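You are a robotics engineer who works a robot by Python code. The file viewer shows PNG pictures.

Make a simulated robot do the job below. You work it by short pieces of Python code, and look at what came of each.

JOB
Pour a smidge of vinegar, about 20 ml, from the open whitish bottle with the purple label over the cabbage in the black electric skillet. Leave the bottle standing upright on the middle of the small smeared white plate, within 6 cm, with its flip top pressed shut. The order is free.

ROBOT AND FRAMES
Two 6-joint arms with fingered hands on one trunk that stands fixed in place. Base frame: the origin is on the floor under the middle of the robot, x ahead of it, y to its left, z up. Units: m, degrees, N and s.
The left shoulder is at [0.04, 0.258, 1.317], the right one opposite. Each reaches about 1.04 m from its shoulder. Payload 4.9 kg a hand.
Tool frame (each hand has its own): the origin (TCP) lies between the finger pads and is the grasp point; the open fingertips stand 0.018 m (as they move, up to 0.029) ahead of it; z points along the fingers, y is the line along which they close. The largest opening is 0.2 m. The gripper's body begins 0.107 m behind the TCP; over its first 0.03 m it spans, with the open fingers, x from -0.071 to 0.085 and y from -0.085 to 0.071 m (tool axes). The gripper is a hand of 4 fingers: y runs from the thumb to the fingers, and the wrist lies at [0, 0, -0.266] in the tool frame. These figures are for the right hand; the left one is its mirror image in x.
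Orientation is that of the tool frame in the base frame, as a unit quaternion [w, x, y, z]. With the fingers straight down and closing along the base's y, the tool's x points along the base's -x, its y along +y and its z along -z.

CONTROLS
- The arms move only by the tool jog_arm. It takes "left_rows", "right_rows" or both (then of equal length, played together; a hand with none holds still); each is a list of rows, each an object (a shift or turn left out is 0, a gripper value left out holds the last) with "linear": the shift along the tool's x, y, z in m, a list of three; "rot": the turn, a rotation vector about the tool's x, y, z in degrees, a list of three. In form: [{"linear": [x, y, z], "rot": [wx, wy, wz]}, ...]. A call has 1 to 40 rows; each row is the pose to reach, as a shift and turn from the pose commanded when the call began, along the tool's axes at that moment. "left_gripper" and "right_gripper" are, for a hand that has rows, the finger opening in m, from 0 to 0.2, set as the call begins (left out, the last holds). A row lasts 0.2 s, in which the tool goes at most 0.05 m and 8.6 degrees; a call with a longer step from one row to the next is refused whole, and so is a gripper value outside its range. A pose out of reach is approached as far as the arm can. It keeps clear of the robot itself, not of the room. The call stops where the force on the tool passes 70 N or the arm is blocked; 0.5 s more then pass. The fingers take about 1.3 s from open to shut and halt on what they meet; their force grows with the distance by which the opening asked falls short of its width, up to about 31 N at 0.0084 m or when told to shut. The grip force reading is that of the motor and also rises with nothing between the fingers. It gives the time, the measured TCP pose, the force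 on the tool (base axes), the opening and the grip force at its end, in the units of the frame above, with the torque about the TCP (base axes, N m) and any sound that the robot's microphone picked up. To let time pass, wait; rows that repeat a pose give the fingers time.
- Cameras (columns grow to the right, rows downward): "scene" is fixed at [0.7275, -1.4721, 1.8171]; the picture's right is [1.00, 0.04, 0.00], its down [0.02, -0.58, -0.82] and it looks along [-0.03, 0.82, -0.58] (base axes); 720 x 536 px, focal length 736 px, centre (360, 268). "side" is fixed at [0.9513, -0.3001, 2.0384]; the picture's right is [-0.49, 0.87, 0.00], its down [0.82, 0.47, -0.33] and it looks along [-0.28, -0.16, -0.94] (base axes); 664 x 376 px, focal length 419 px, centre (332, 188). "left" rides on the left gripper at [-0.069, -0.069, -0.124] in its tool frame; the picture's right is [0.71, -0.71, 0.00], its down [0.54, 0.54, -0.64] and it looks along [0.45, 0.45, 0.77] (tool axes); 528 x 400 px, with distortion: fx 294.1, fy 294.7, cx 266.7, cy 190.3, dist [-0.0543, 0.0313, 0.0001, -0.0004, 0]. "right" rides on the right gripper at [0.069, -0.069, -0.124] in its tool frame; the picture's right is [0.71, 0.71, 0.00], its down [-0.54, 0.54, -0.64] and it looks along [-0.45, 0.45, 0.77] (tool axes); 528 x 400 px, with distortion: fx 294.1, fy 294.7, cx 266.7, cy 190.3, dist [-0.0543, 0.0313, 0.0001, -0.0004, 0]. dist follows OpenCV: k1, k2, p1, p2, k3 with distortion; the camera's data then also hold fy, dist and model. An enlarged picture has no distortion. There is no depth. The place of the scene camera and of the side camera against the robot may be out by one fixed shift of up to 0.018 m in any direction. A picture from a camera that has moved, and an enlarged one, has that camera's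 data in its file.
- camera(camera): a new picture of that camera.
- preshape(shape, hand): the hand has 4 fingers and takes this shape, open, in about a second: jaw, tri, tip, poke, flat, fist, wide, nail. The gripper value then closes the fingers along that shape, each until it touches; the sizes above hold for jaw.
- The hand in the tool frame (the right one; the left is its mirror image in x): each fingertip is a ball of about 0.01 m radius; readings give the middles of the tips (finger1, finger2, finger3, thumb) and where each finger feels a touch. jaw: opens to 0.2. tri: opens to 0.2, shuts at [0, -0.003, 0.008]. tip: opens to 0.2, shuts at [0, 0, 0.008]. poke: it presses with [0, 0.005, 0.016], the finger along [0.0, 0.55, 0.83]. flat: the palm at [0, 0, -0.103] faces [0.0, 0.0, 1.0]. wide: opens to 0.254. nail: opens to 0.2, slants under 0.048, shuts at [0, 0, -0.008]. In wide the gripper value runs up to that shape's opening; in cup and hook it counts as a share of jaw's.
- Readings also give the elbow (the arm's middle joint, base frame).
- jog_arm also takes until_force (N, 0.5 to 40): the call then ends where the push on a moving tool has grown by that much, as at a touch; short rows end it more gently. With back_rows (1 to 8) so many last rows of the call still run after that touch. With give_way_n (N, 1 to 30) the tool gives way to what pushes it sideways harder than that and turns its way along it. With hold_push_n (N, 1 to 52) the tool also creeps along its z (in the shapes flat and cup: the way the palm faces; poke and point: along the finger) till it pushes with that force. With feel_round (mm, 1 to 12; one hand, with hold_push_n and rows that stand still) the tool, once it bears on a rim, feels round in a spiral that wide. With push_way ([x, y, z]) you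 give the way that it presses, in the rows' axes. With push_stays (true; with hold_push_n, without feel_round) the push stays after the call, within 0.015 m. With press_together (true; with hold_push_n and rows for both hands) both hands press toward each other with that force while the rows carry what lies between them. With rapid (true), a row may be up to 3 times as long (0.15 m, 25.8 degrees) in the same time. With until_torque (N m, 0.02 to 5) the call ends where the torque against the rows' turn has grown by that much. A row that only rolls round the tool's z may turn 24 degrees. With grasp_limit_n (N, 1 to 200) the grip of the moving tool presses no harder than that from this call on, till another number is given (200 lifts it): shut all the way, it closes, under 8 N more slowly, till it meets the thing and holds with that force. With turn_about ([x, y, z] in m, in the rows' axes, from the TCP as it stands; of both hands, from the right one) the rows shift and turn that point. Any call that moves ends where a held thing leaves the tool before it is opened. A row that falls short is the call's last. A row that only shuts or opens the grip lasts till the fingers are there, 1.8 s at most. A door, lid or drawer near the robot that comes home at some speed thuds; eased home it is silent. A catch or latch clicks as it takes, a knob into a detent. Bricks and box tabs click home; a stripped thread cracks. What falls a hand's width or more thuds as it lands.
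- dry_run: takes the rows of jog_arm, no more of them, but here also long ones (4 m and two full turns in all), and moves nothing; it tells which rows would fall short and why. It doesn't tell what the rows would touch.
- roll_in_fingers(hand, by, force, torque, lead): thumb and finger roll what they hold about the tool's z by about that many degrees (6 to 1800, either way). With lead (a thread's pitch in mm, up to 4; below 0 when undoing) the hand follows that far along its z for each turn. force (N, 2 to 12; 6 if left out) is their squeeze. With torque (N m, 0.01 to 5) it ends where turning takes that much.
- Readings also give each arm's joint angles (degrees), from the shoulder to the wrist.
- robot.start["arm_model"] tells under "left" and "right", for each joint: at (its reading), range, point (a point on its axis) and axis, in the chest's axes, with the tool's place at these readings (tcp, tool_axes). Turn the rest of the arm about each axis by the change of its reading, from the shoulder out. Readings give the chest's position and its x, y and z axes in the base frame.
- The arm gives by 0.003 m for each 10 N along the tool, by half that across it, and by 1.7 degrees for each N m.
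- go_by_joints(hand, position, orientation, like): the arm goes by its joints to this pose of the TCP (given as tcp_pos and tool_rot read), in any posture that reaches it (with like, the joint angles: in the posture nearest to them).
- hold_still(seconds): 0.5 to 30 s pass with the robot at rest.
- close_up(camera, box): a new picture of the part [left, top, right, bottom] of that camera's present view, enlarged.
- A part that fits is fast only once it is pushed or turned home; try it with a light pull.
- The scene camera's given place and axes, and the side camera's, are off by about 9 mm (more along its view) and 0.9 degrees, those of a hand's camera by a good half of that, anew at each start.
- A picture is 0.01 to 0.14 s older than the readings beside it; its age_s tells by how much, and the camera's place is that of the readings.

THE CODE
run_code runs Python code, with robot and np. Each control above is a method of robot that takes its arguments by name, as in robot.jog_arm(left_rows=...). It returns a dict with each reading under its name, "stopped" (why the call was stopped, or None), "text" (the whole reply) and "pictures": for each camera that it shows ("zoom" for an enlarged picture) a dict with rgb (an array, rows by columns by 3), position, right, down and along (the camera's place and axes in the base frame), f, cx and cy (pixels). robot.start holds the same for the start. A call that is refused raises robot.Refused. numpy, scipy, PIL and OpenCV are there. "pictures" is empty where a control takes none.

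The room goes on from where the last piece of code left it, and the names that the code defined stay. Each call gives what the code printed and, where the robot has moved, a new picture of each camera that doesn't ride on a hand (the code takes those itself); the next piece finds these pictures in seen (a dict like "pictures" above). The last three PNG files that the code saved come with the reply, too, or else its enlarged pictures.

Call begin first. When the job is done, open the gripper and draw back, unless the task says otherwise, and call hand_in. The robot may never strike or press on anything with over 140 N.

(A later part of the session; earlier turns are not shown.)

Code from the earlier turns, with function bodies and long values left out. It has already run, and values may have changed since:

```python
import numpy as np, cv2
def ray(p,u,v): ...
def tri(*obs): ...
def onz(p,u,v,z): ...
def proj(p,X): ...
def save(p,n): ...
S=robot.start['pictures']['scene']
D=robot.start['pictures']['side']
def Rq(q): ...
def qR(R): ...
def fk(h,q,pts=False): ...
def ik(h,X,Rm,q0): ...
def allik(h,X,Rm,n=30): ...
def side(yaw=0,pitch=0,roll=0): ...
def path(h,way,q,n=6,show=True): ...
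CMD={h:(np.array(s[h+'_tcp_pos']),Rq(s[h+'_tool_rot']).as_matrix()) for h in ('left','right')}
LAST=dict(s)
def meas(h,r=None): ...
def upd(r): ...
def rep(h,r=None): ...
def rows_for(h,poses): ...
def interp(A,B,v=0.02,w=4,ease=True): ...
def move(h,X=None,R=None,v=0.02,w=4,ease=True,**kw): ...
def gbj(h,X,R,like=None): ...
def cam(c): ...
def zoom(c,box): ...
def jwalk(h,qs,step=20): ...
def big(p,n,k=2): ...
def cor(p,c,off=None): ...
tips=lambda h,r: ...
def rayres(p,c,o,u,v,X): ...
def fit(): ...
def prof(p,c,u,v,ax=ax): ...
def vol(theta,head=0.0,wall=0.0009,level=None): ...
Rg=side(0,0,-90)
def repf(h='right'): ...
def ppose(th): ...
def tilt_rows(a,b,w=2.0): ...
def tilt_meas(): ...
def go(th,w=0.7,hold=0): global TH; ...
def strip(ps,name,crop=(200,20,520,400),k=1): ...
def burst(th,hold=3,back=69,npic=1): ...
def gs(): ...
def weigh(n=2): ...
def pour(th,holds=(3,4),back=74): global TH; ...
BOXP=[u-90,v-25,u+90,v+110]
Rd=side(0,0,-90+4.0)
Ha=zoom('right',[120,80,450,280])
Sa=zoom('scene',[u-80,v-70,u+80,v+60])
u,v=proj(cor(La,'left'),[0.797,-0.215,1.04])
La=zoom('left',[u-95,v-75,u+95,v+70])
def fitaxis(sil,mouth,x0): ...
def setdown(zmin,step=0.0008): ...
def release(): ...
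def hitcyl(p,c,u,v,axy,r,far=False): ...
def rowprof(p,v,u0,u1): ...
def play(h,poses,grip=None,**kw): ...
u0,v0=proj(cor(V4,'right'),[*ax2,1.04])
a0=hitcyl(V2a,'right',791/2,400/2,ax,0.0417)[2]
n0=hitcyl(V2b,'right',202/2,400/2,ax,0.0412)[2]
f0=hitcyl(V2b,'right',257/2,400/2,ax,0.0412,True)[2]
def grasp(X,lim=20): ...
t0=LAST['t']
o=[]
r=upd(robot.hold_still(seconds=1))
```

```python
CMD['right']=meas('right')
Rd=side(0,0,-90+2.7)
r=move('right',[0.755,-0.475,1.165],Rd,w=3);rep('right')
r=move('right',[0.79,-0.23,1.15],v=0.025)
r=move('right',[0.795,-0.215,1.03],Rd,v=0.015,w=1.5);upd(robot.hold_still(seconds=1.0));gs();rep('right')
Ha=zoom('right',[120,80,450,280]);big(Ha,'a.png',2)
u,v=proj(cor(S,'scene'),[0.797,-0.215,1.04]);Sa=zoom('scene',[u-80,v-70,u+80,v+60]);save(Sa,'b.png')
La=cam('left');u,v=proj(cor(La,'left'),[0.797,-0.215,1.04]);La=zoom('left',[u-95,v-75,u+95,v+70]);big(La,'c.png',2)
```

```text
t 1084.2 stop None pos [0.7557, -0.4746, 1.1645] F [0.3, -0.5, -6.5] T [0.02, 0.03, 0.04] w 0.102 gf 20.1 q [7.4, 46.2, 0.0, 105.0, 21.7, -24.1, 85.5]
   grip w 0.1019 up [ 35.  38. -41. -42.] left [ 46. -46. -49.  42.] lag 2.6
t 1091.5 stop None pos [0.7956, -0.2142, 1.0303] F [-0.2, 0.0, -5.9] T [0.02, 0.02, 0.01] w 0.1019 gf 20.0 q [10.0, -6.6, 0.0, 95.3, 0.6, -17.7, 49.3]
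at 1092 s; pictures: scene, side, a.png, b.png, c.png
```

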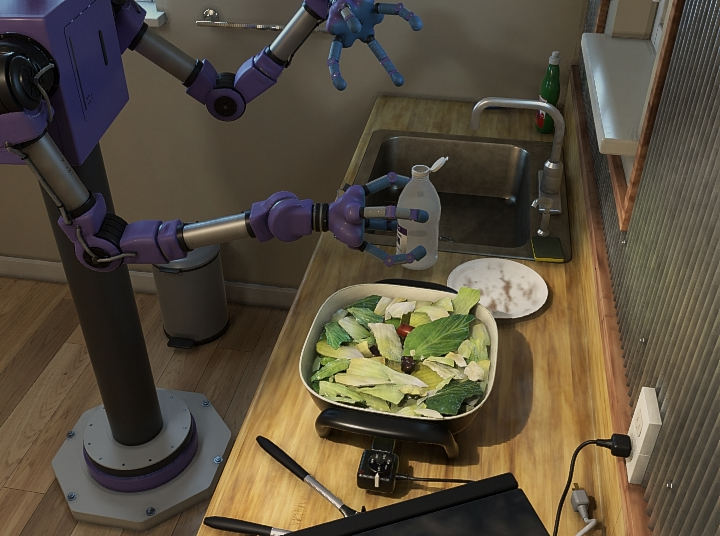

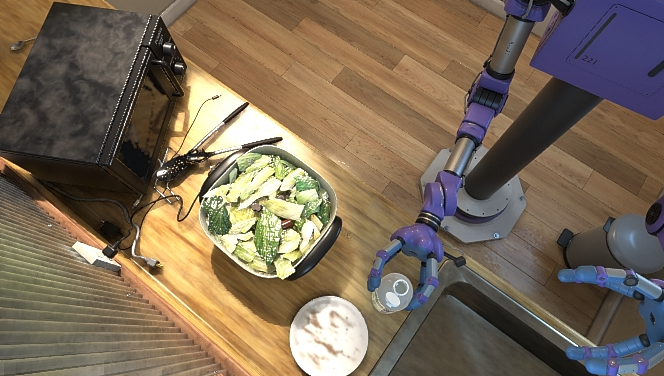

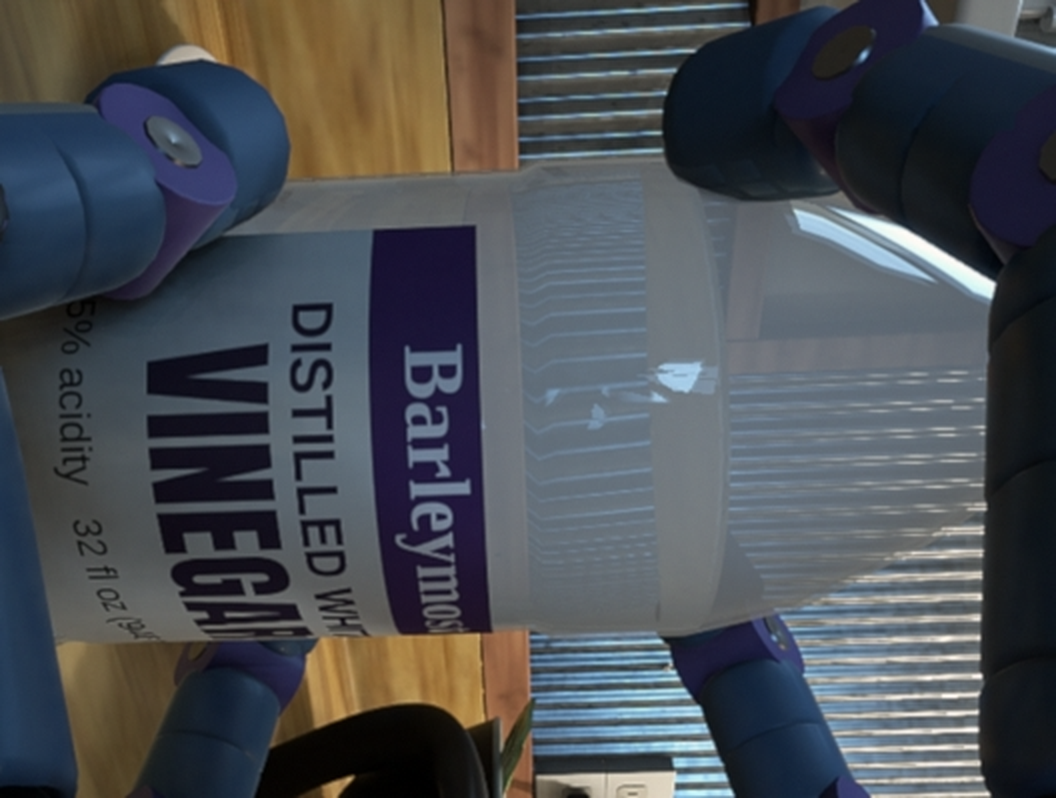

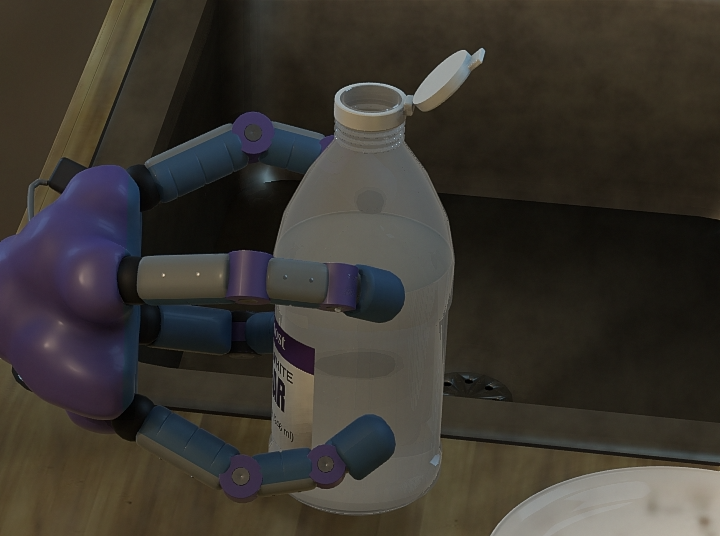

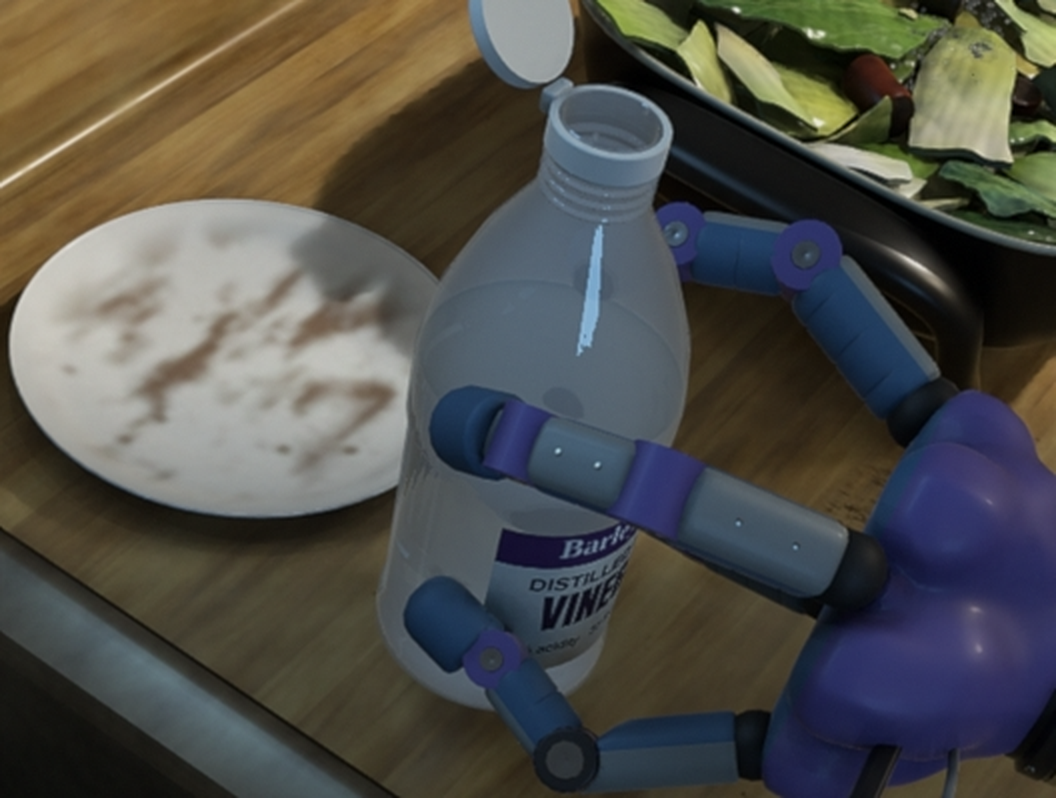

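```python
r=move('right',[0.795,-0.215,1.0135],v=0.004)
setdown(1.0,0.0012)
assert LAST['right_mean force'][2]>-1.5
release()
r=move('right',[0.7935,-0.2165,1.004],Rg,v=0.005,w=1)
r=move('right',[0.71,-0.2165,1.004],Rg,v=0.015)
r=move('right',[0.70,-0.21,1.075],side(15,0,-90),v=0.015,w=3);upd(robot.hold_still(seconds=1));rep('right')
V5z=zoom('right',[u0-75,v0-60,u0+85,v0+60]);big(V5z,'a.png',2)
Z10=zoom('scene',[395,155,475,215]);Z11=zoom('side',[356,264,426,324]);save(Z10,'b.png');save(Z11,'c.png')
```

```text
1.0123 [0.7953, -0.2139, 1.0111] [0.03, 0.02, -7.45] [0.0, 0.03, 0.0]
1.0111 [0.796, -0.2138, 1.0117] [-0.28, -0.18, -7.17] [0.02, 0.03, -0.01]
1.0099 [0.7952, -0.2147, 1.0097] [0.37, 0.29, -7.26] [0.04, 0.04, 0.02]
1.0087 [0.7956, -0.2146, 1.0093] [0.13, 0.2, -4.09] [0.03, 0.12, 0.01]
1.0075 [0.7957, -0.2146, 1.0092] [0.58, 0.23, -2.59] [0.05, 0.11, 0.0]
1.0063 [0.7951, -0.2145, 1.0087] [0.6, 0.14, 1.13] [0.01, 0.17, 0.01]
10 9.6 [0.23, 0.2, 1.52]
   grip w 0.1025 up [ 37.  39. -41. -43.] left [ 47. -46. -50.  44.] lag 2.7
4 4.0 [-0.33, 0.3, 1.61]
   grip w 0.1037 up [ 37.  39. -41. -43.] left [ 47. -46. -50.  44.] lag 2.7
0.112 0.1 [-0.29, 0.16, -0.12] None None
0.124 0.0 [0.22, -0.77, 0.57] [None, None, [-0.0685, -0.0044, 0.0072], None] None
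0.145 0.0 [0.22, -0.49, 0.16] None None
0.162 0.1 [0.15, 0.0, 0.19] None None
t 1113.8 stop None pos [0.7004, -0.2109, 1.0745] F [0.6, 0.1, -0.2] T [0.0, 0.01, -0.01] w 0.1604 gf 0.0 q [-1.2, 5.2, 0.0, 114.9, 42.8, -30.8, 26.3]
at 1114 s; pictures: scene, side, a.png, b.png, c.png
```

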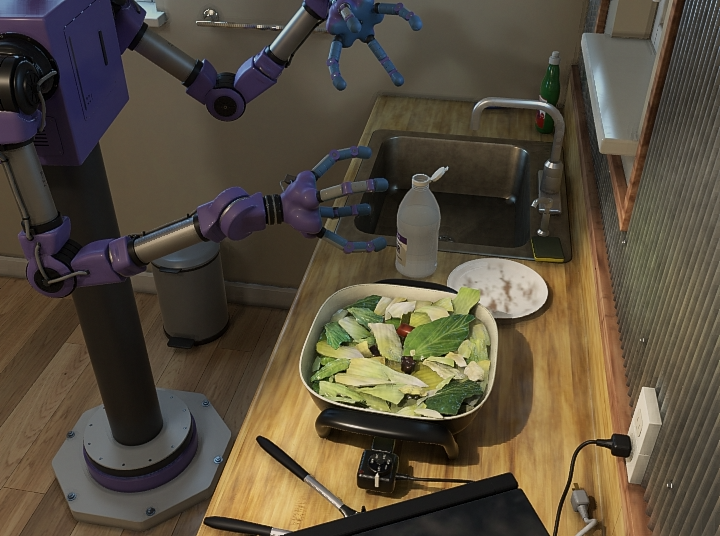

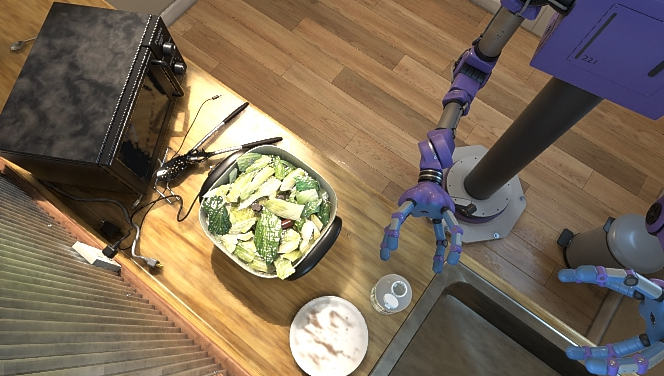

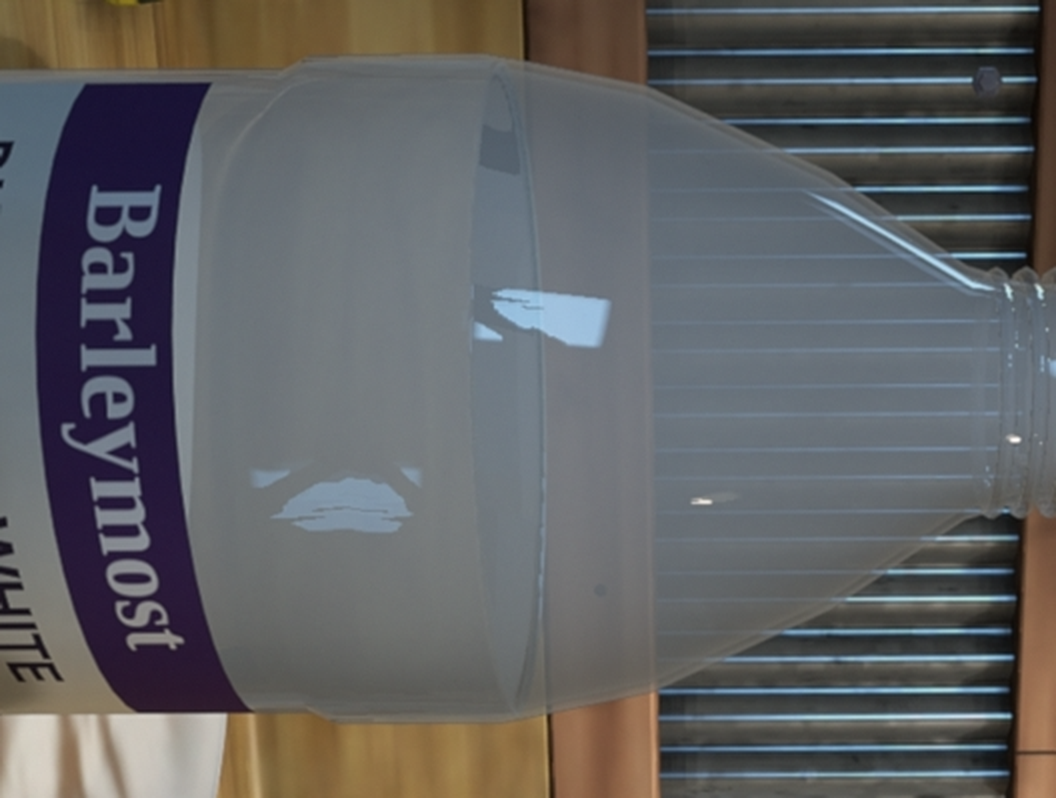

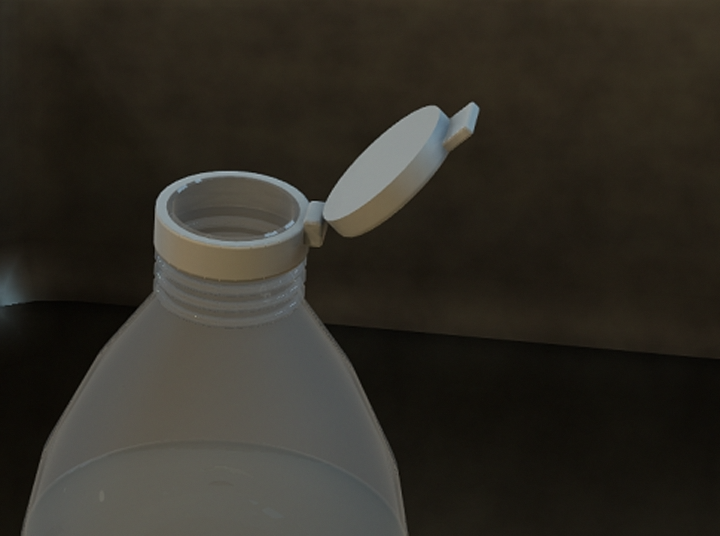

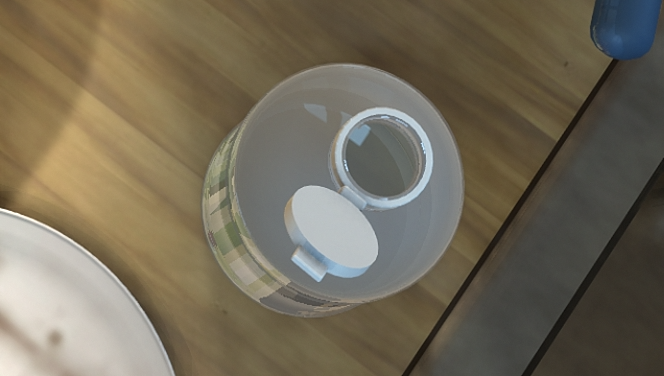

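```python
c10=cor(Z10,'scene');c11=cor(Z11,'side')
mo,_=tri((c10,232,209),(c11,383,156));ax3=mo[:2]
lidc,_1=tri((c10,382,163),(c11,335,224));hinge,_2=tri((c10,318,208),(c11,353,196));tab,_3=tri((c10,469,108),(c11,308,266))
print('mouth',mo,_,'lid',lidc-mo,_1,'hinge',hinge-mo,_2,'tab',tab-mo,_3)
a2=hitcyl(V5z,'right',172/2,370/2,ax3,0.0417)[2];n2=hitcyl(V5z,'right',471/2,380/2,ax3,0.0417)[2];f2=hitcyl(V5z,'right',544/2,400/2,ax3,0.0417,True)[2]
print(n2-a2,f2-a2,'ml',((n0+f0)/2-a0-((n2+f2)/2-a2))*1000*5.45)
r=upd(robot.preshape(shape='poke',hand='left'));print(r['left_fingertips'],r['left_gripper_width'])
u,v=proj(cor(S,'scene'),CMD['left'][0]);save(zoom('scene',[290,0,450,110]),'a.png');save(zoom('side',[520,240,664,376]),'b.png');save(cam('left'),'c.png')
```

```text
mouth [ 0.7964 -0.2168  1.1255] [0.0001, 0.0001] lid [ 0.0308 -0.0056  0.015 ] [0.0005, 0.0005] hinge [ 0.0178 -0.0033  0.0026] [0.0006, 0.0006] tab [ 0.0486 -0.0086  0.0301] [0.0001, 0.0001]
0.0329302185698106 0.03318248594609119 ml 18.368412570521176
[[-0.0337, 0.0006, -0.0382], [-0.0002, 0.0322, -0.0383], [0.033, 0.0001, -0.0378], [-0.0011, 0.0048, 0.0065]] 0.0002
at 1115 s; pictures: scene, side, a.png, b.png, c.png
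```

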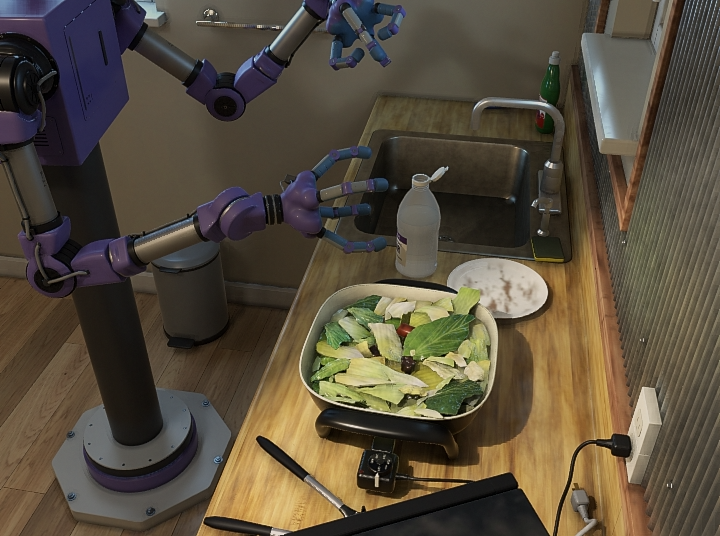

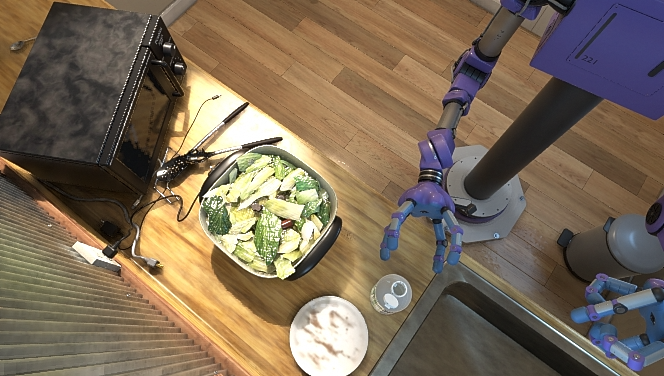

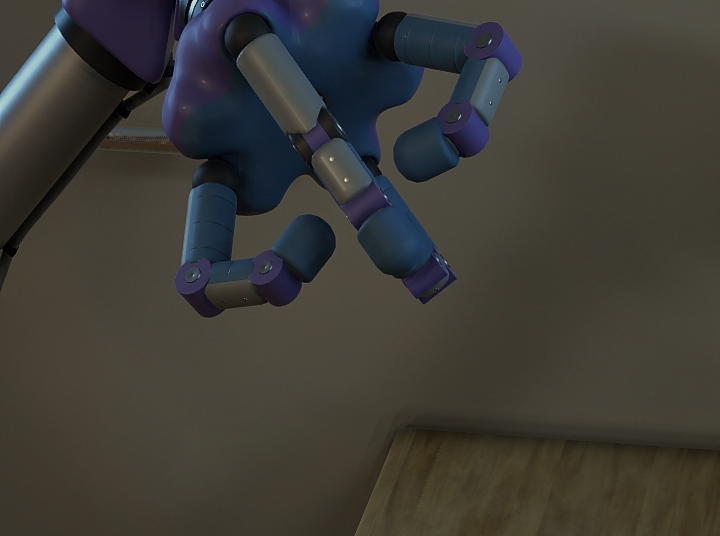

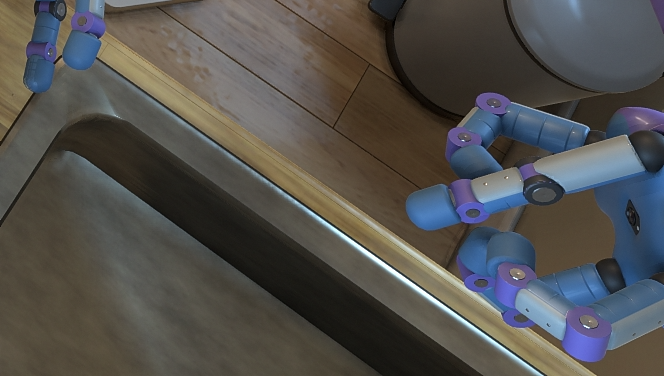

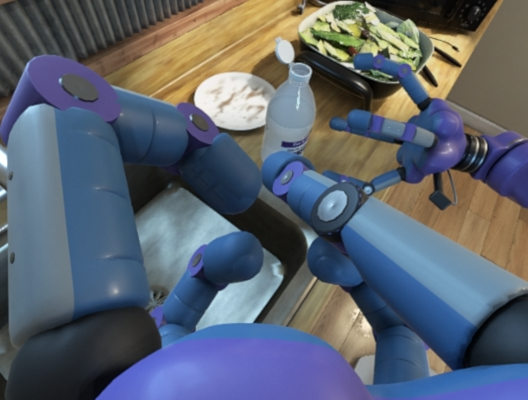

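```python
r=move('right',[0.71,-0.2175,1.003],Rg,v=0.015,w=3)
ok=grasp([0.7940,-0.2180,1.001],lim=16);print(ok)
E=np.array([0.984,-0.178,0]);HX=np.array([0.178,0.984,0]);UP=np.array([0,0,1.])
TIP=np.array([-0.001,0.005,0.0065])
for yaw,pt in ((-85,20),(-90,20),(-90,25),(-80,20)):
    RL=side(yaw,pt,45)
    for e_,z_ in ((0.075,0.012),(-0.006,0.018)):
        X=mo+E*e_+UP*z_-RL@TIP
        q,er=ik('left',X,RL,[60,-18,0,45,85,-95,145]);print(yaw,pt,e_,q.round(0),round(er,4))
```

```text
t 1121.2 stop None pos [0.7951, -0.2186, 1.0024] F [0.1, -0.2, 0.0] T [-0.01, 0.01, 0.0] w 0.1604 gf 0.1 q [9.3, -5.8, 0.0, 92.2, -1.5, -13.3, 47.4]
t 1125.3 stop None pos [0.795, -0.2183, 1.0027] F [1.4, -0.4, 2.1] T [-0.03, -0.02, 0.1] w 0.1192 gf 6.1 q [9.3, -5.8, 0.0, 92.2, -1.0, -13.4, 47.0]
  tips [[0.0698, -0.0005, 0.0082], [-0.0016, 0.0651, 0.0077], [-0.0653, 0.0007, 0.0079], [-0.0001, -0.0722, 0.0079]] touch [[0.0641, 0.0038, 0.0078], [0.0037, 0.059, 0.0074], [-0.0598, -0.0039, 0.0064], [-0.0061, -0.0659, 0.008]] mean [0.49, -0.23, 0.74]
t 1126.6 stop None pos [0.7952, -0.2183, 1.0027] F [2.0, -1.2, 2.2] T [-0.02, -0.01, 0.06] w 0.1148 gf 15.7 q [9.3, -5.8, 0.0, 92.2, -1.2, -13.3, 47.1]
  tips [[0.068, -0.0014, 0.0085], [-0.0013, 0.0627, 0.0073], [-0.0634, 0.0013, 0.0067], [0.0005, -0.0701, 0.008]] touch [[0.0619, 0.003, 0.0081], [0.0027, 0.058, 0.0088], [-0.0579, -0.0025, 0.0071], [-0.0042, -0.0641, 0.0087]] mean [1.64, -0.82, 2.03]
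   grip w 0.1148 up [ 47.  43. -44. -49.] left [ 49. -45. -46.  50.] lag -0.1
True
-85 20 0.075 [ 79. -17.   0.  10.  86. -74. 118.] 0.0551
-85 20 -0.006 [ 69. -17.   0.  28.  86. -88. 131.] 0.0
-90 20 0.075 [ 79. -17.   0.  10.  88. -78. 117.] 0.0706
-90 20 -0.006 [ 79. -16.   0.  10.  92. -87. 120.] 0.0082
-90 25 0.075 [ 80. -17.   0.  10.  83. -78. 120.] 0.0712
-90 25 -0.006 [ 81. -17.   0.  10.  87. -88. 124.] 0.0089
-80 20 0.075 [ 79. -18.   0.  10.  84. -70. 118.] 0.04
-80 20 -0.006 [ 61. -19.   0.  42.  80. -87. 138.] 0.0
at 1127 s; pictures: scene, side
```

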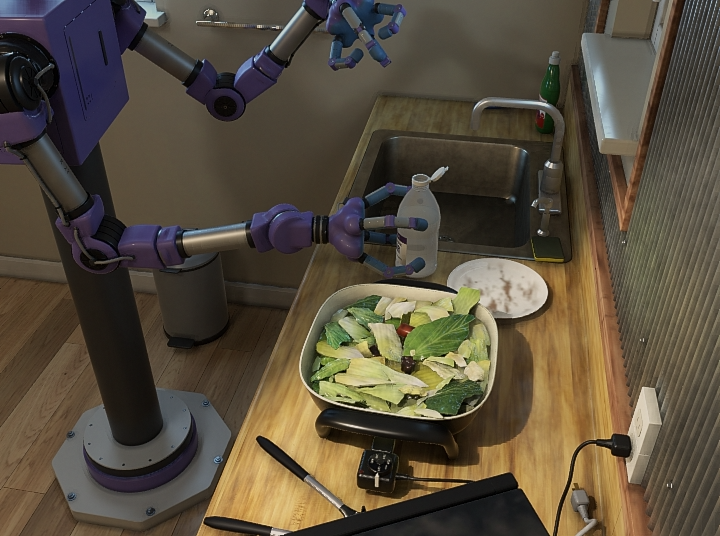

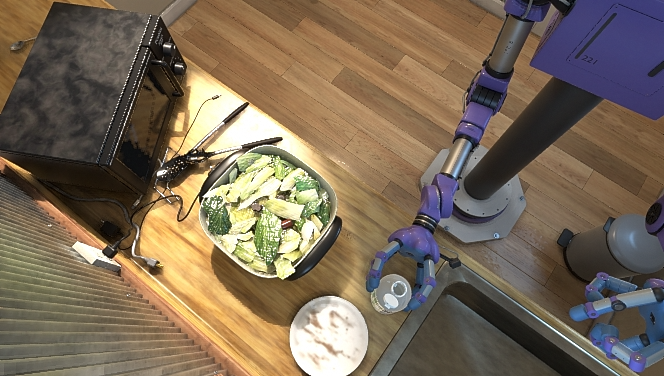

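```python
for bx,by,ry in ((0.73,-0.20,20),(0.72,-0.20,20),(0.74,-0.20,20)):
    a=np.radians(ry-10.3);E_=np.array([np.cos(a),np.sin(a),0]);m_=np.array([bx,by,1.1255])
    print('right',ik('right',np.array([bx,by,1.002]),side(ry,0,-90),LAST['right_joint angles'])[0].round(0))
    for yaw,pt in ((-80,20),(-83,15)):
        RL=side(yaw,pt,45)
        for e_,z_ in ((0.075,0.012),(0.03,0.06),(-0.006,0.012)):
            X=m_+E_*e_+UP*z_-RL@TIP
            q,er=ik('left',X,RL,[60,-18,0,45,85,-95,145]);print(bx,yaw,pt,e_,q.round(0),round(er,4))
print(robot.dry_run(right_rows=rows_for('right',[([0.794,-0.218,1.02],Rg),([0.73,-0.20,1.02],side(20,0,-90)),([0.73,-0.20,1.0],side(20,0,-90))]))['text'])
```

```text
right [  2.   6.   0. 101.  70. -26.  -4.]
0.73 -80 20 0.075 [ 63. -16.   0.  39.  83. -88. 136.] 0.0
0.73 -80 20 0.03 [ 55. -19.   0.  58.  80. -97. 150.] 0.0
0.73 -80 20 -0.006 [ 46. -22.   0.  68.  77. -99. 150.] 0.0
0.73 -83 15 0.075 [ 66. -15.   0.  30.  91. -87. 127.] 0.0
0.73 -83 15 0.03 [ 56. -18.   0.  55.  87. -95. 144.] 0.0
0.73 -83 15 -0.006 [ 46. -20.   0.  64.  84. -97. 145.] 0.0
right [  0.   6.   0. 103.  69. -26.  -3.]
0.72 -80 20 0.075 [ 60. -17.   0.  44.  82. -89. 138.] 0.0
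0.72 -80 20 0.03 [ 54. -20.   0.  62.  80. -98. 152.] 0.0
0.72 -80 20 -0.006 [  44.  -23.    0.   71.   77. -100.  151.] 0.0
0.72 -83 15 0.075 [ 62. -15.   0.  37.  90. -89. 131.] 0.0
0.72 -83 15 0.03 [ 54. -18.   0.  58.  87. -97. 146.] 0.0
0.72 -83 15 -0.006 [ 44. -21.   0.  67.  84. -98. 146.] 0.0
right [  3.   5.   0.  99.  70. -26.  -4.]
0.74 -80 20 0.075 [ 66. -16.   0.  32.  84. -85. 132.] 0.0
0.74 -80 20 0.03 [ 57. -19.   0.  55.  80. -95. 149.] 0.0
0.74 -80 20 -0.006 [ 47. -21.   0.  65.  78. -97. 149.] 0.0
0.74 -83 15 0.075 [ 71. -14.   0.  20.  93. -84. 122.] 0.0
0.74 -83 15 0.03 [ 58. -17.   0.  51.  88. -94. 142.] 0.0
0.74 -83 15 -0.006 [ 48. -20.   0.  61.  85. -96. 143.] 0.0
every row is in reach
right fingertips at the last pose, as now bent (base frame): [[0.72, -0.152, 1.048], [0.753, -0.24, 1.044], [0.752, -0.24, 0.957], [0.72, -0.151, 0.951]]
at 1127 s; pictures: scene, side
```

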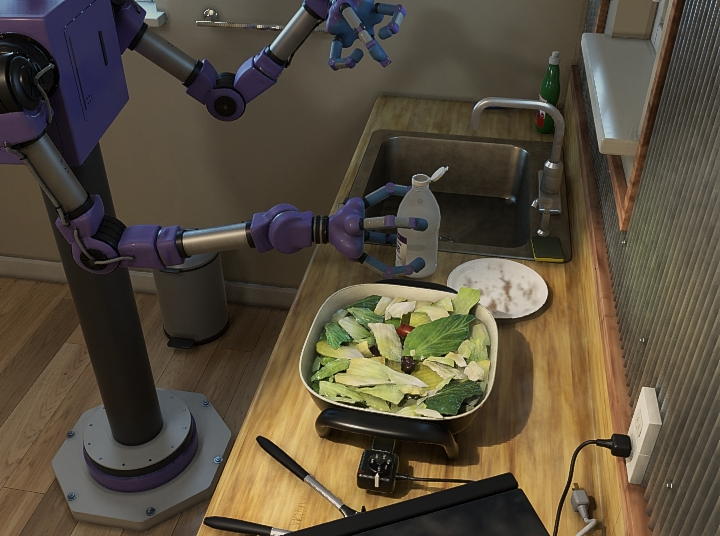

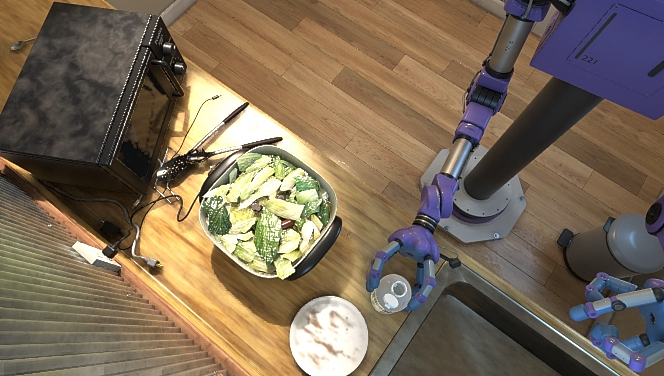

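```python
r=play('right',[CMD['right']]*3,grip=0.0,grasp_limit_n=20)
r=move('right',CMD['right'][0]+[0,0,0.022],v=0.006);gs()
r=move('right',[0.73,-0.20,1.023],side(20,0,-90),v=0.012,w=2.5);rep('right');gs()
r=move('right',[0.73,-0.20,1.0085],v=0.004)
setdown(0.995,0.0012);gs()
u,v=proj(cor(S,'scene'),[0.745,-0.2,1.13]);BS=[u-45,v-40,u+45,v+27]
u,v=proj(cor(D,'side'),[0.745,-0.2,1.13]);BD=[u-40,v-30,u+40,v+30]
Z12=zoom('scene',BS);Z13=zoom('side',BD);save(Z12,'a.png');save(Z13,'b.png')
```

```text
grip w 0.1122 up [ 44.  40. -43. -48.] left [ 48. -44. -44.  48.] lag 0.2
t 1131.7 stop None pos [0.7298, -0.1999, 1.0235] F [0.3, 1.1, -6.6] T [0.01, 0.0, 0.04] w 0.1123 gf 20.0 q [2.5, 6.3, 0.0, 103.2, 65.2, -28.2, 3.4]
   grip w 0.1123 up [ 45.  39. -44. -48.] left [ 47. -44. -44.  48.] lag -0.4
1.0073 [0.7311, -0.1992, 1.0073] [-0.32, 1.06, -4.74] [-0.05, 0.03, -0.03]
1.0061 [0.731, -0.199, 1.0069] [0.22, 0.75, -2.48] [-0.09, 0.08, 0.04]
1.0049 [0.7301, -0.2003, 1.0061] [1.72, 1.21, 1.52] [-0.14, 0.05, -0.01]
   grip w 0.1119 up [ 45.  42. -43. -48.] left [ 47. -44. -43.  48.] lag -0.6
at 1136 s; pictures: scene, side, a.png, b.png
```

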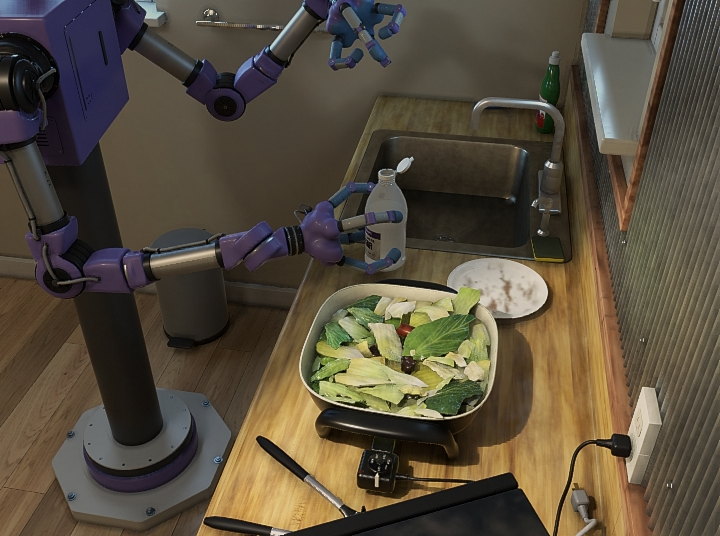

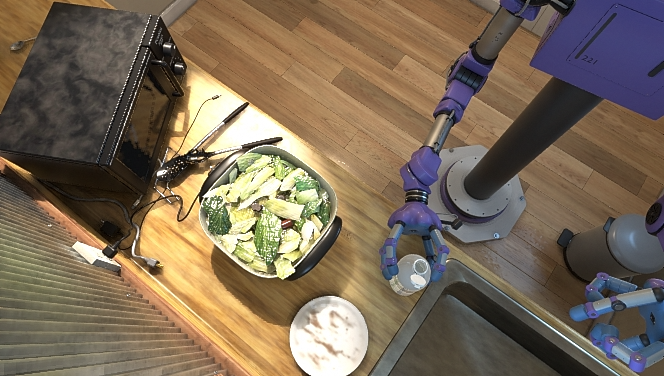

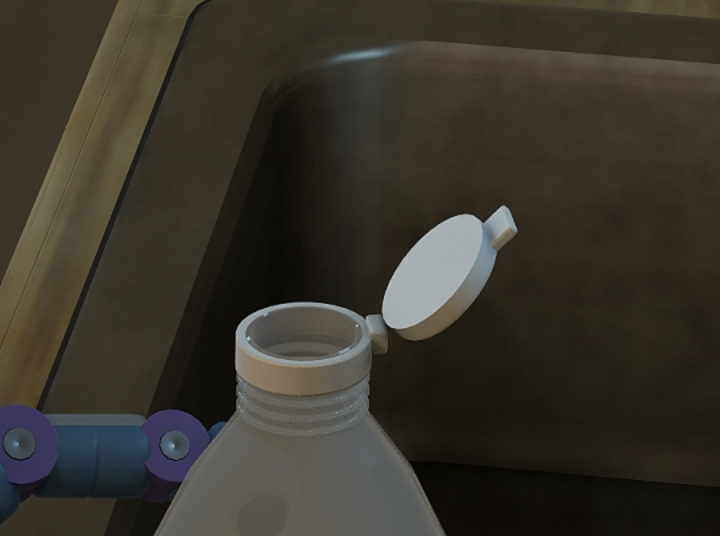

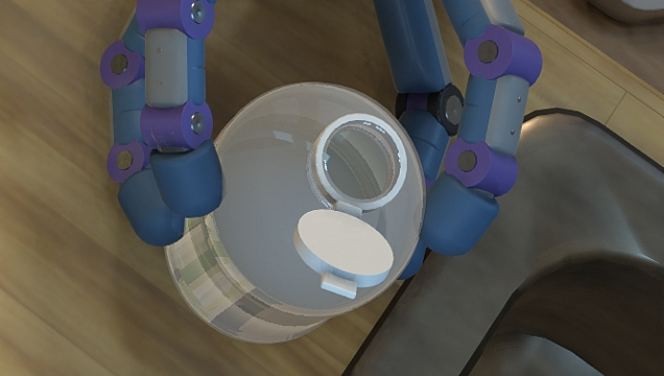

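```python
c12=cor(Z12,'scene');c13=cor(Z13,'side')
mo,_=tri((c12,304,333),(c13,361,161));lidc,_1=tri((c12,432,272),(c13,345,241));tab,_3=tri((c12,511,220),(c13,338,292))
print(mo,_,lidc-mo,_1,tab-mo,_3)
E=tab-mo;E[2]=0;E/=np.linalg.norm(E);HX=np.cross(UP,E);print(E,np.degrees(np.arctan2(E[1],E[0])))
RL=side(-82,17,45)
def lp(e,z,h=0.0,R=None):
    R=RL if R is None else R
    return mo+E*e+UP*z+HX*h-R@TIP,R
way=[lp(0.045,0.11,0.12),lp(0.075,0.065,0.0)]
print(robot.dry_run(left_rows=rows_for('left',interp(CMD['left'],way[0])+interp(way[0],way[1])))['text'])
r=move('left',*way[0],v=0.025,w=5);rep('left')
r=move('left',*way[1],v=0.02,w=5);rep('left');print(tips('left',LAST)[3]-mo)
u,v=proj(cor(S,'scene'),[0.765,-0.2,1.14]);BS=[u-70,v-65,u+70,v+40]
u,v=proj(cor(D,'side'),[0.765,-0.2,1.14]);BD=[u-55,v-45,u+75,v+45]
def look():
    global Za,Zb
    Za=zoom('scene',BS);Zb=zoom('side',BD);save(Za,'a.png');save(Zb,'b.png')
    t=tips('left',LAST)[3];print('tip e,h,z',np.array([E,HX,UP])@(t-mo),'px',proj(cor(Za,'scene'),t),proj(cor(Zb,'side'),t))
look();save(cam('left'),'c.png')
```

```text
[ 0.7311 -0.1969  1.1259] [0.0003, 0.0003] [0.0308 0.0052 0.0146] [0.0004, 0.0004] [0.0496 0.0088 0.0272] [0.0003, 0.0003]
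[0.9845 0.1753 0.    ] 10.09684227002559
every row is in reach
left fingertips at the last pose, as now bent (base frame): [[0.831, -0.138, 1.209], [0.796, -0.133, 1.176], [0.764, -0.148, 1.208], [0.804, -0.187, 1.195]]
t 1138.7 stop None pos [0.7521, -0.067, 1.2425] F [0.2, -0.5, 0.6] T [0.03, 0.0, -0.02] w 0.0002 gf 0.0 q [55.9, -7.4, 0.0, 66.1, 99.8, -109.2, 159.0]
t 1141.3 stop None pos [0.8031, -0.1794, 1.1965] F [-0.3, -0.7, 0.5] T [0.01, 0.01, 0.04] w 0.0002 gf 0.0 q [67.1, -15.2, 0.0, 36.7, 88.3, -90.1, 136.9]
[0.0721 0.0106 0.068 ]
tip e,h,z [ 0.0728 -0.0022  0.068 ] px [469.2966 189.4482] [305.9846 259.3664]
at 1141 s; pictures: scene, side, a.png, b.png, c.png
```

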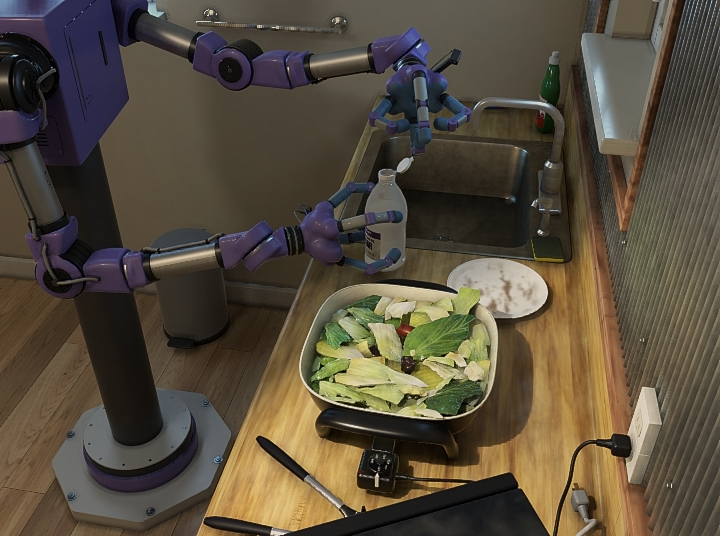

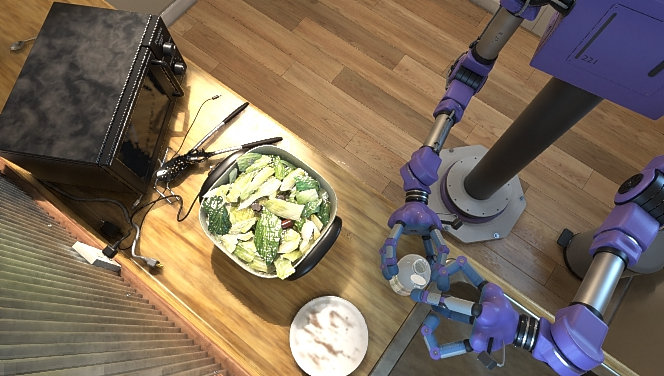

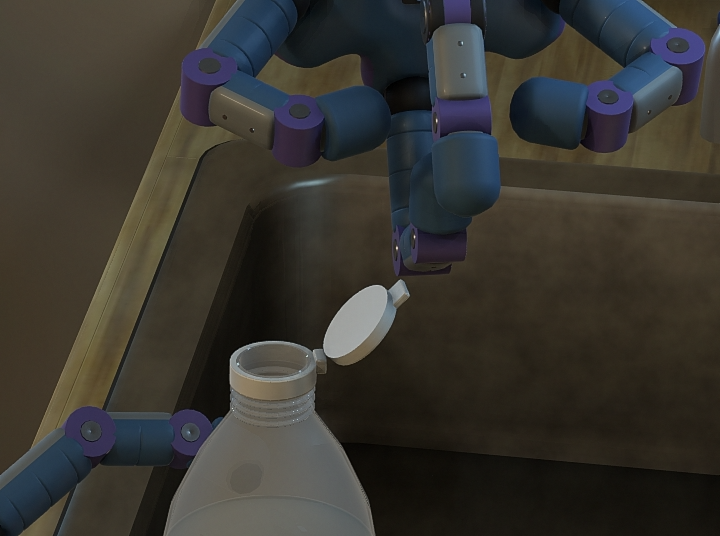

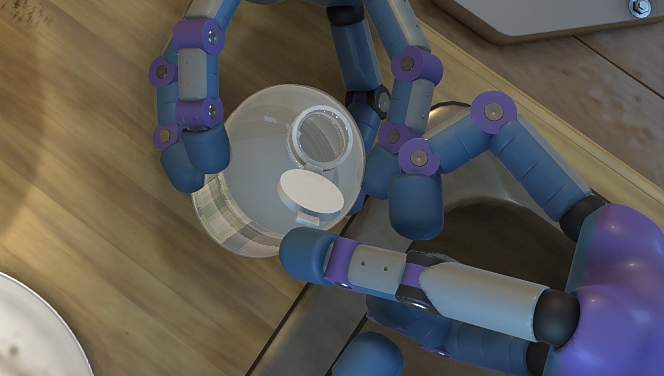

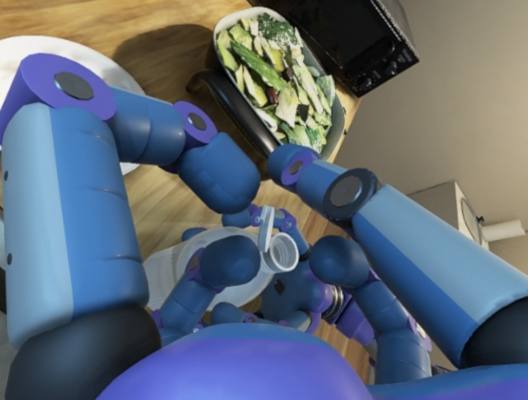

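```python
CORR=np.array([0.0015,0.002,-0.002])
def lq(e,z,h=0.0): return lp(e+CORR[0],z+CORR[2],h+CORR[1])
print(robot.dry_run(left_rows=rows_for('left',[lq(0.074,0.012),lq(0.047,0.029),lq(-0.006,0.01)]))['text'].split('\n')[0])
r=move('left',*lq(0.074,0.012),until_force=4);rep('left')
if not r['stopped']:
    r=move('left',*lq(0.064,0.013),until_force=4,v=0.003);rep('left')
if not r['stopped']:
    r=move('left',*lq(0.054,0.022),until_force=4,v=0.003);rep('left')
look();save(zoom('left',[200,130,380,290]),'c.png')
```

```text
left hand would fall short: row 3 (row 3: the arm would meet the robot's body; short by 0.023 m and 0.0 degrees; no clear posture reaches the last pose from here)
t 1144.0 stop None pos [0.8041, -0.1765, 1.1418] F [0.8, 0.3, 0.4] T [0.02, 0.0, -0.01] w 0.0002 gf 0.0 q [64.6, -14.7, 0.0, 33.5, 88.5, -87.5, 130.3]
t 1145.8 stop None pos [0.7945, -0.1791, 1.1437] F [-0.1, 0.9, -0.5] T [0.0, 0.0, 0.03] w 0.0002 gf 0.1 q [61.6, -15.3, 0.0, 39.1, 87.4, -89.1, 133.5]
t 1147.7 stop None pos [0.784, -0.1816, 1.1517] F [0.1, -0.1, -0.1] T [0.02, 0.04, 0.02] w 0.0002 gf 0.1 q [59.2, -16.0, 0.0, 44.5, 86.5, -91.0, 137.1]
tip e,h,z [ 0.0536 -0.0011  0.0232] px [413.1054 298.3521] [301.0403 230.8122]
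at 1148 s; pictures: scene, side, a.png, b.png, c.png
```

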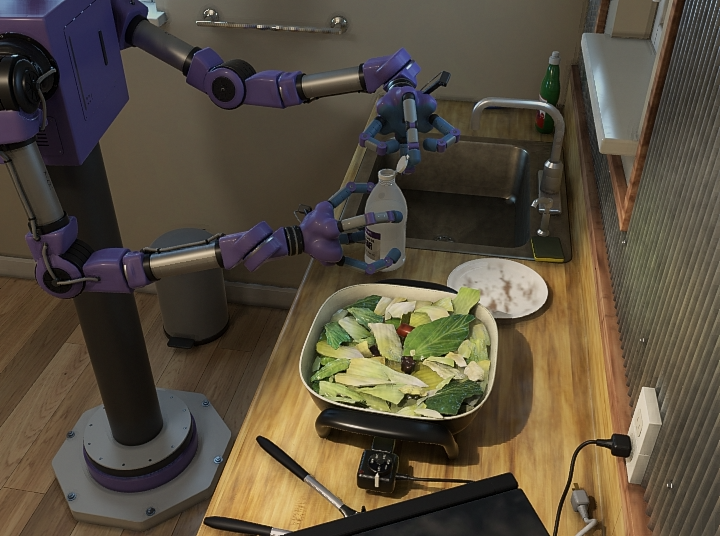

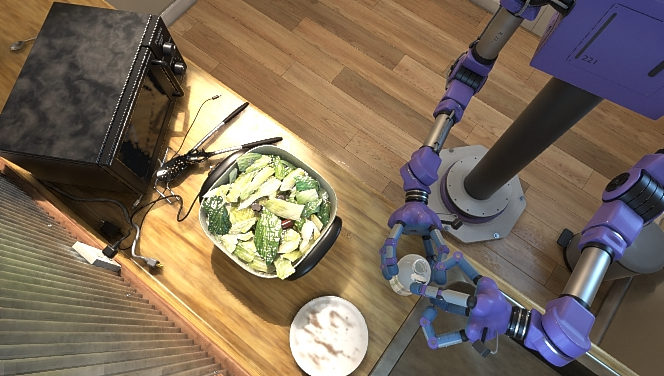

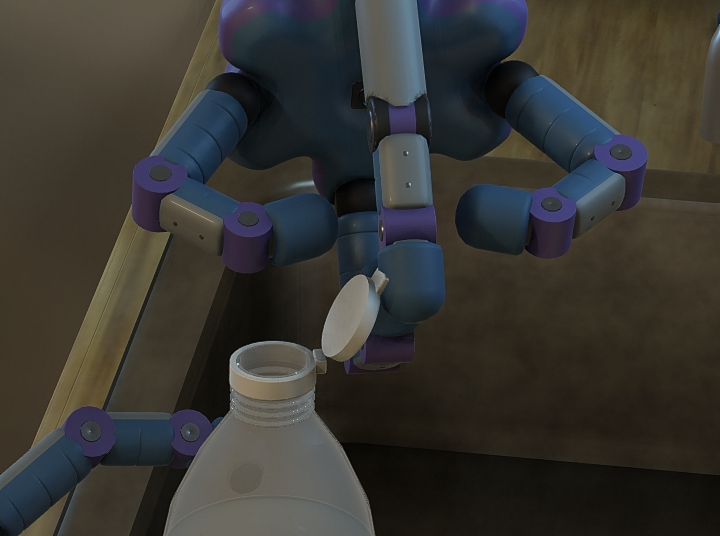

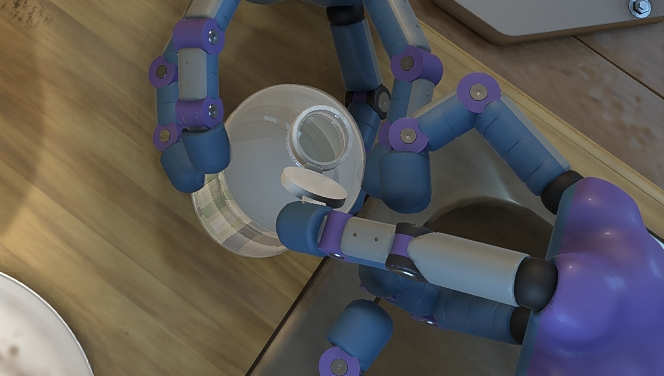

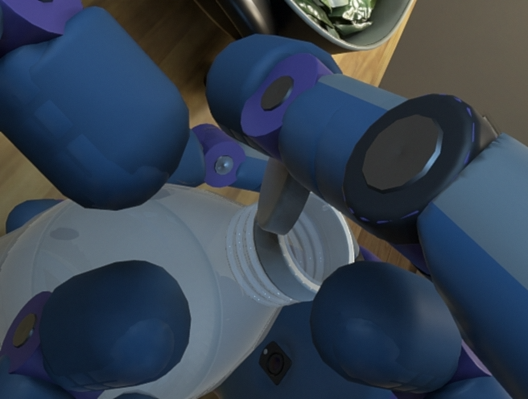

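```python
for yaw,pt,ro in ((-82,17,45),(-90,17,45),(-95,17,45),(-85,28,45),(-92,28,45),(-92,35,45),(-88,20,10),(-88,20,65)):
    R_=side(yaw,pt,ro)
    way=[lp(0.036,0.034,0,R_),lp(0.004,0.033,0,R_),lp(-0.005,0.02,0,R_),lp(-0.005,0.005,0,R_)]
    print(yaw,pt,ro,robot.dry_run(left_rows=rows_for('left',way))['text'].split('\n')[0][:130],ik('left',*way[-1],LAST['left_joint angles'])[0].round(0))
```

```text
-82 17 45 left hand would fall short: row 2, 3, 4 (row 2: the arm would meet the robot's body; short by 0.014 m and 0.0 degrees; no clear po [ 46. -20.   0.  65.  82. -97. 146.]
-90 17 45 every row is in reach [  53.  -18.    0.   53.   91. -102.  141.]
-95 17 45 every row is in reach [  59.  -17.    0.   43.   96. -105.  137.]
-85 28 45 left hand would fall short: row 2, 3, 4 (row 2: the arm would meet the robot's body; short by 0.008 m and 0.0 degrees; no clear po [  53.  -21.    0.   60.   78. -106.  152.]
-92 28 45 every row is in reach [  59.  -19.    0.   49.   85. -109.  147.]
-92 35 45 every row is in reach [  62.  -21.    0.   48.   79. -112.  151.]
-88 20 10 left hand would fall short: row 2, 3, 4 (row 2: joint 6 at its end (1 is at the shoulder); short by 0.033 m and 0.0 degrees; anoth [ 56. -18.   0.  47.  89. -99. 172.]
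-88 20 65 left hand would fall short: row 4 (row 4: the arm would meet the robot's body; short by 0.009 m and 0.0 degrees; no clear posture  [  52.  -19.    0.   57.   87. -103.  125.]
at 1148 s; pictures: scene, side
```

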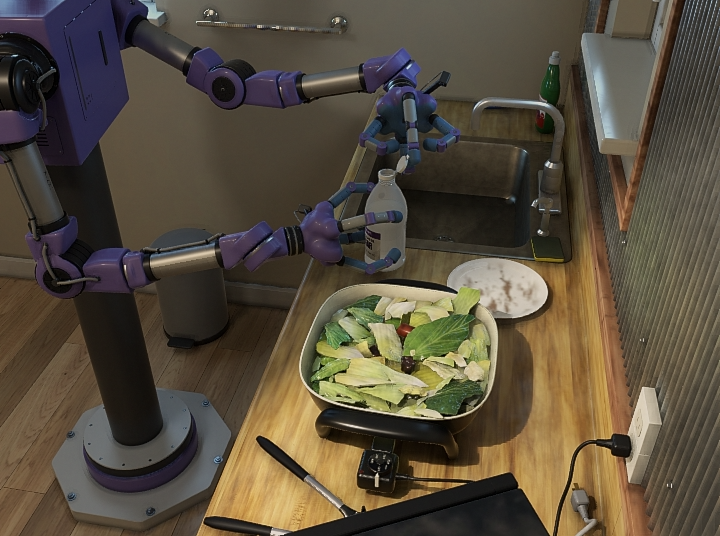

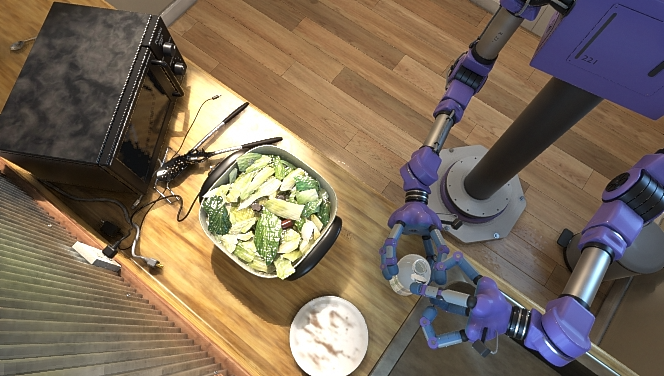

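```python
def lq(e,z,yaw=-92,pt=26,h=0.0): return lp(e+CORR[0],z+CORR[2],h+CORR[1],side(yaw,pt,45))
way=[lq(0.046,0.029,-84,18),lq(0.036,0.033,-87,21),lq(0.021,0.036,-90,24),lq(0.008,0.034,-92,26)]
ps=[];A=CMD['left']
for B in way: ps+=interp(A,B,v=0.004,w=1.2,ease=False);A=B
print(robot.dry_run(left_rows=rows_for('left',ps))['text'].split('\n')[0])
r=play('left',ps,until_force=5);rep('left');rep('right')
look();save(zoom('left',[200,130,380,290]),'c.png')
```

```text
every row is in reach
t 1151.3 stop None pos [0.7393, -0.1909, 1.1657] F [-1.1, -0.1, -0.1] T [-0.01, -0.02, -0.02] w 0.0002 gf 0.0 q [62.9, -18.0, 0.0, 44.9, 87.3, -107.1, 145.8]
t 1151.3 stop None pos [0.7298, -0.2004, 1.0059] F [0.8, 1.0, 3.3] T [-0.12, 0.12, 0.0] w 0.1116 gf 19.9 q [2.1, 6.0, 0.0, 101.4, 68.9, -27.0, -1.8]
tip e,h,z [ 0.007  -0.0016  0.0362] px [293.683  276.2606] [329.5433 138.0612]
at 1151 s; pictures: scene, side, a.png, b.png, c.png
```

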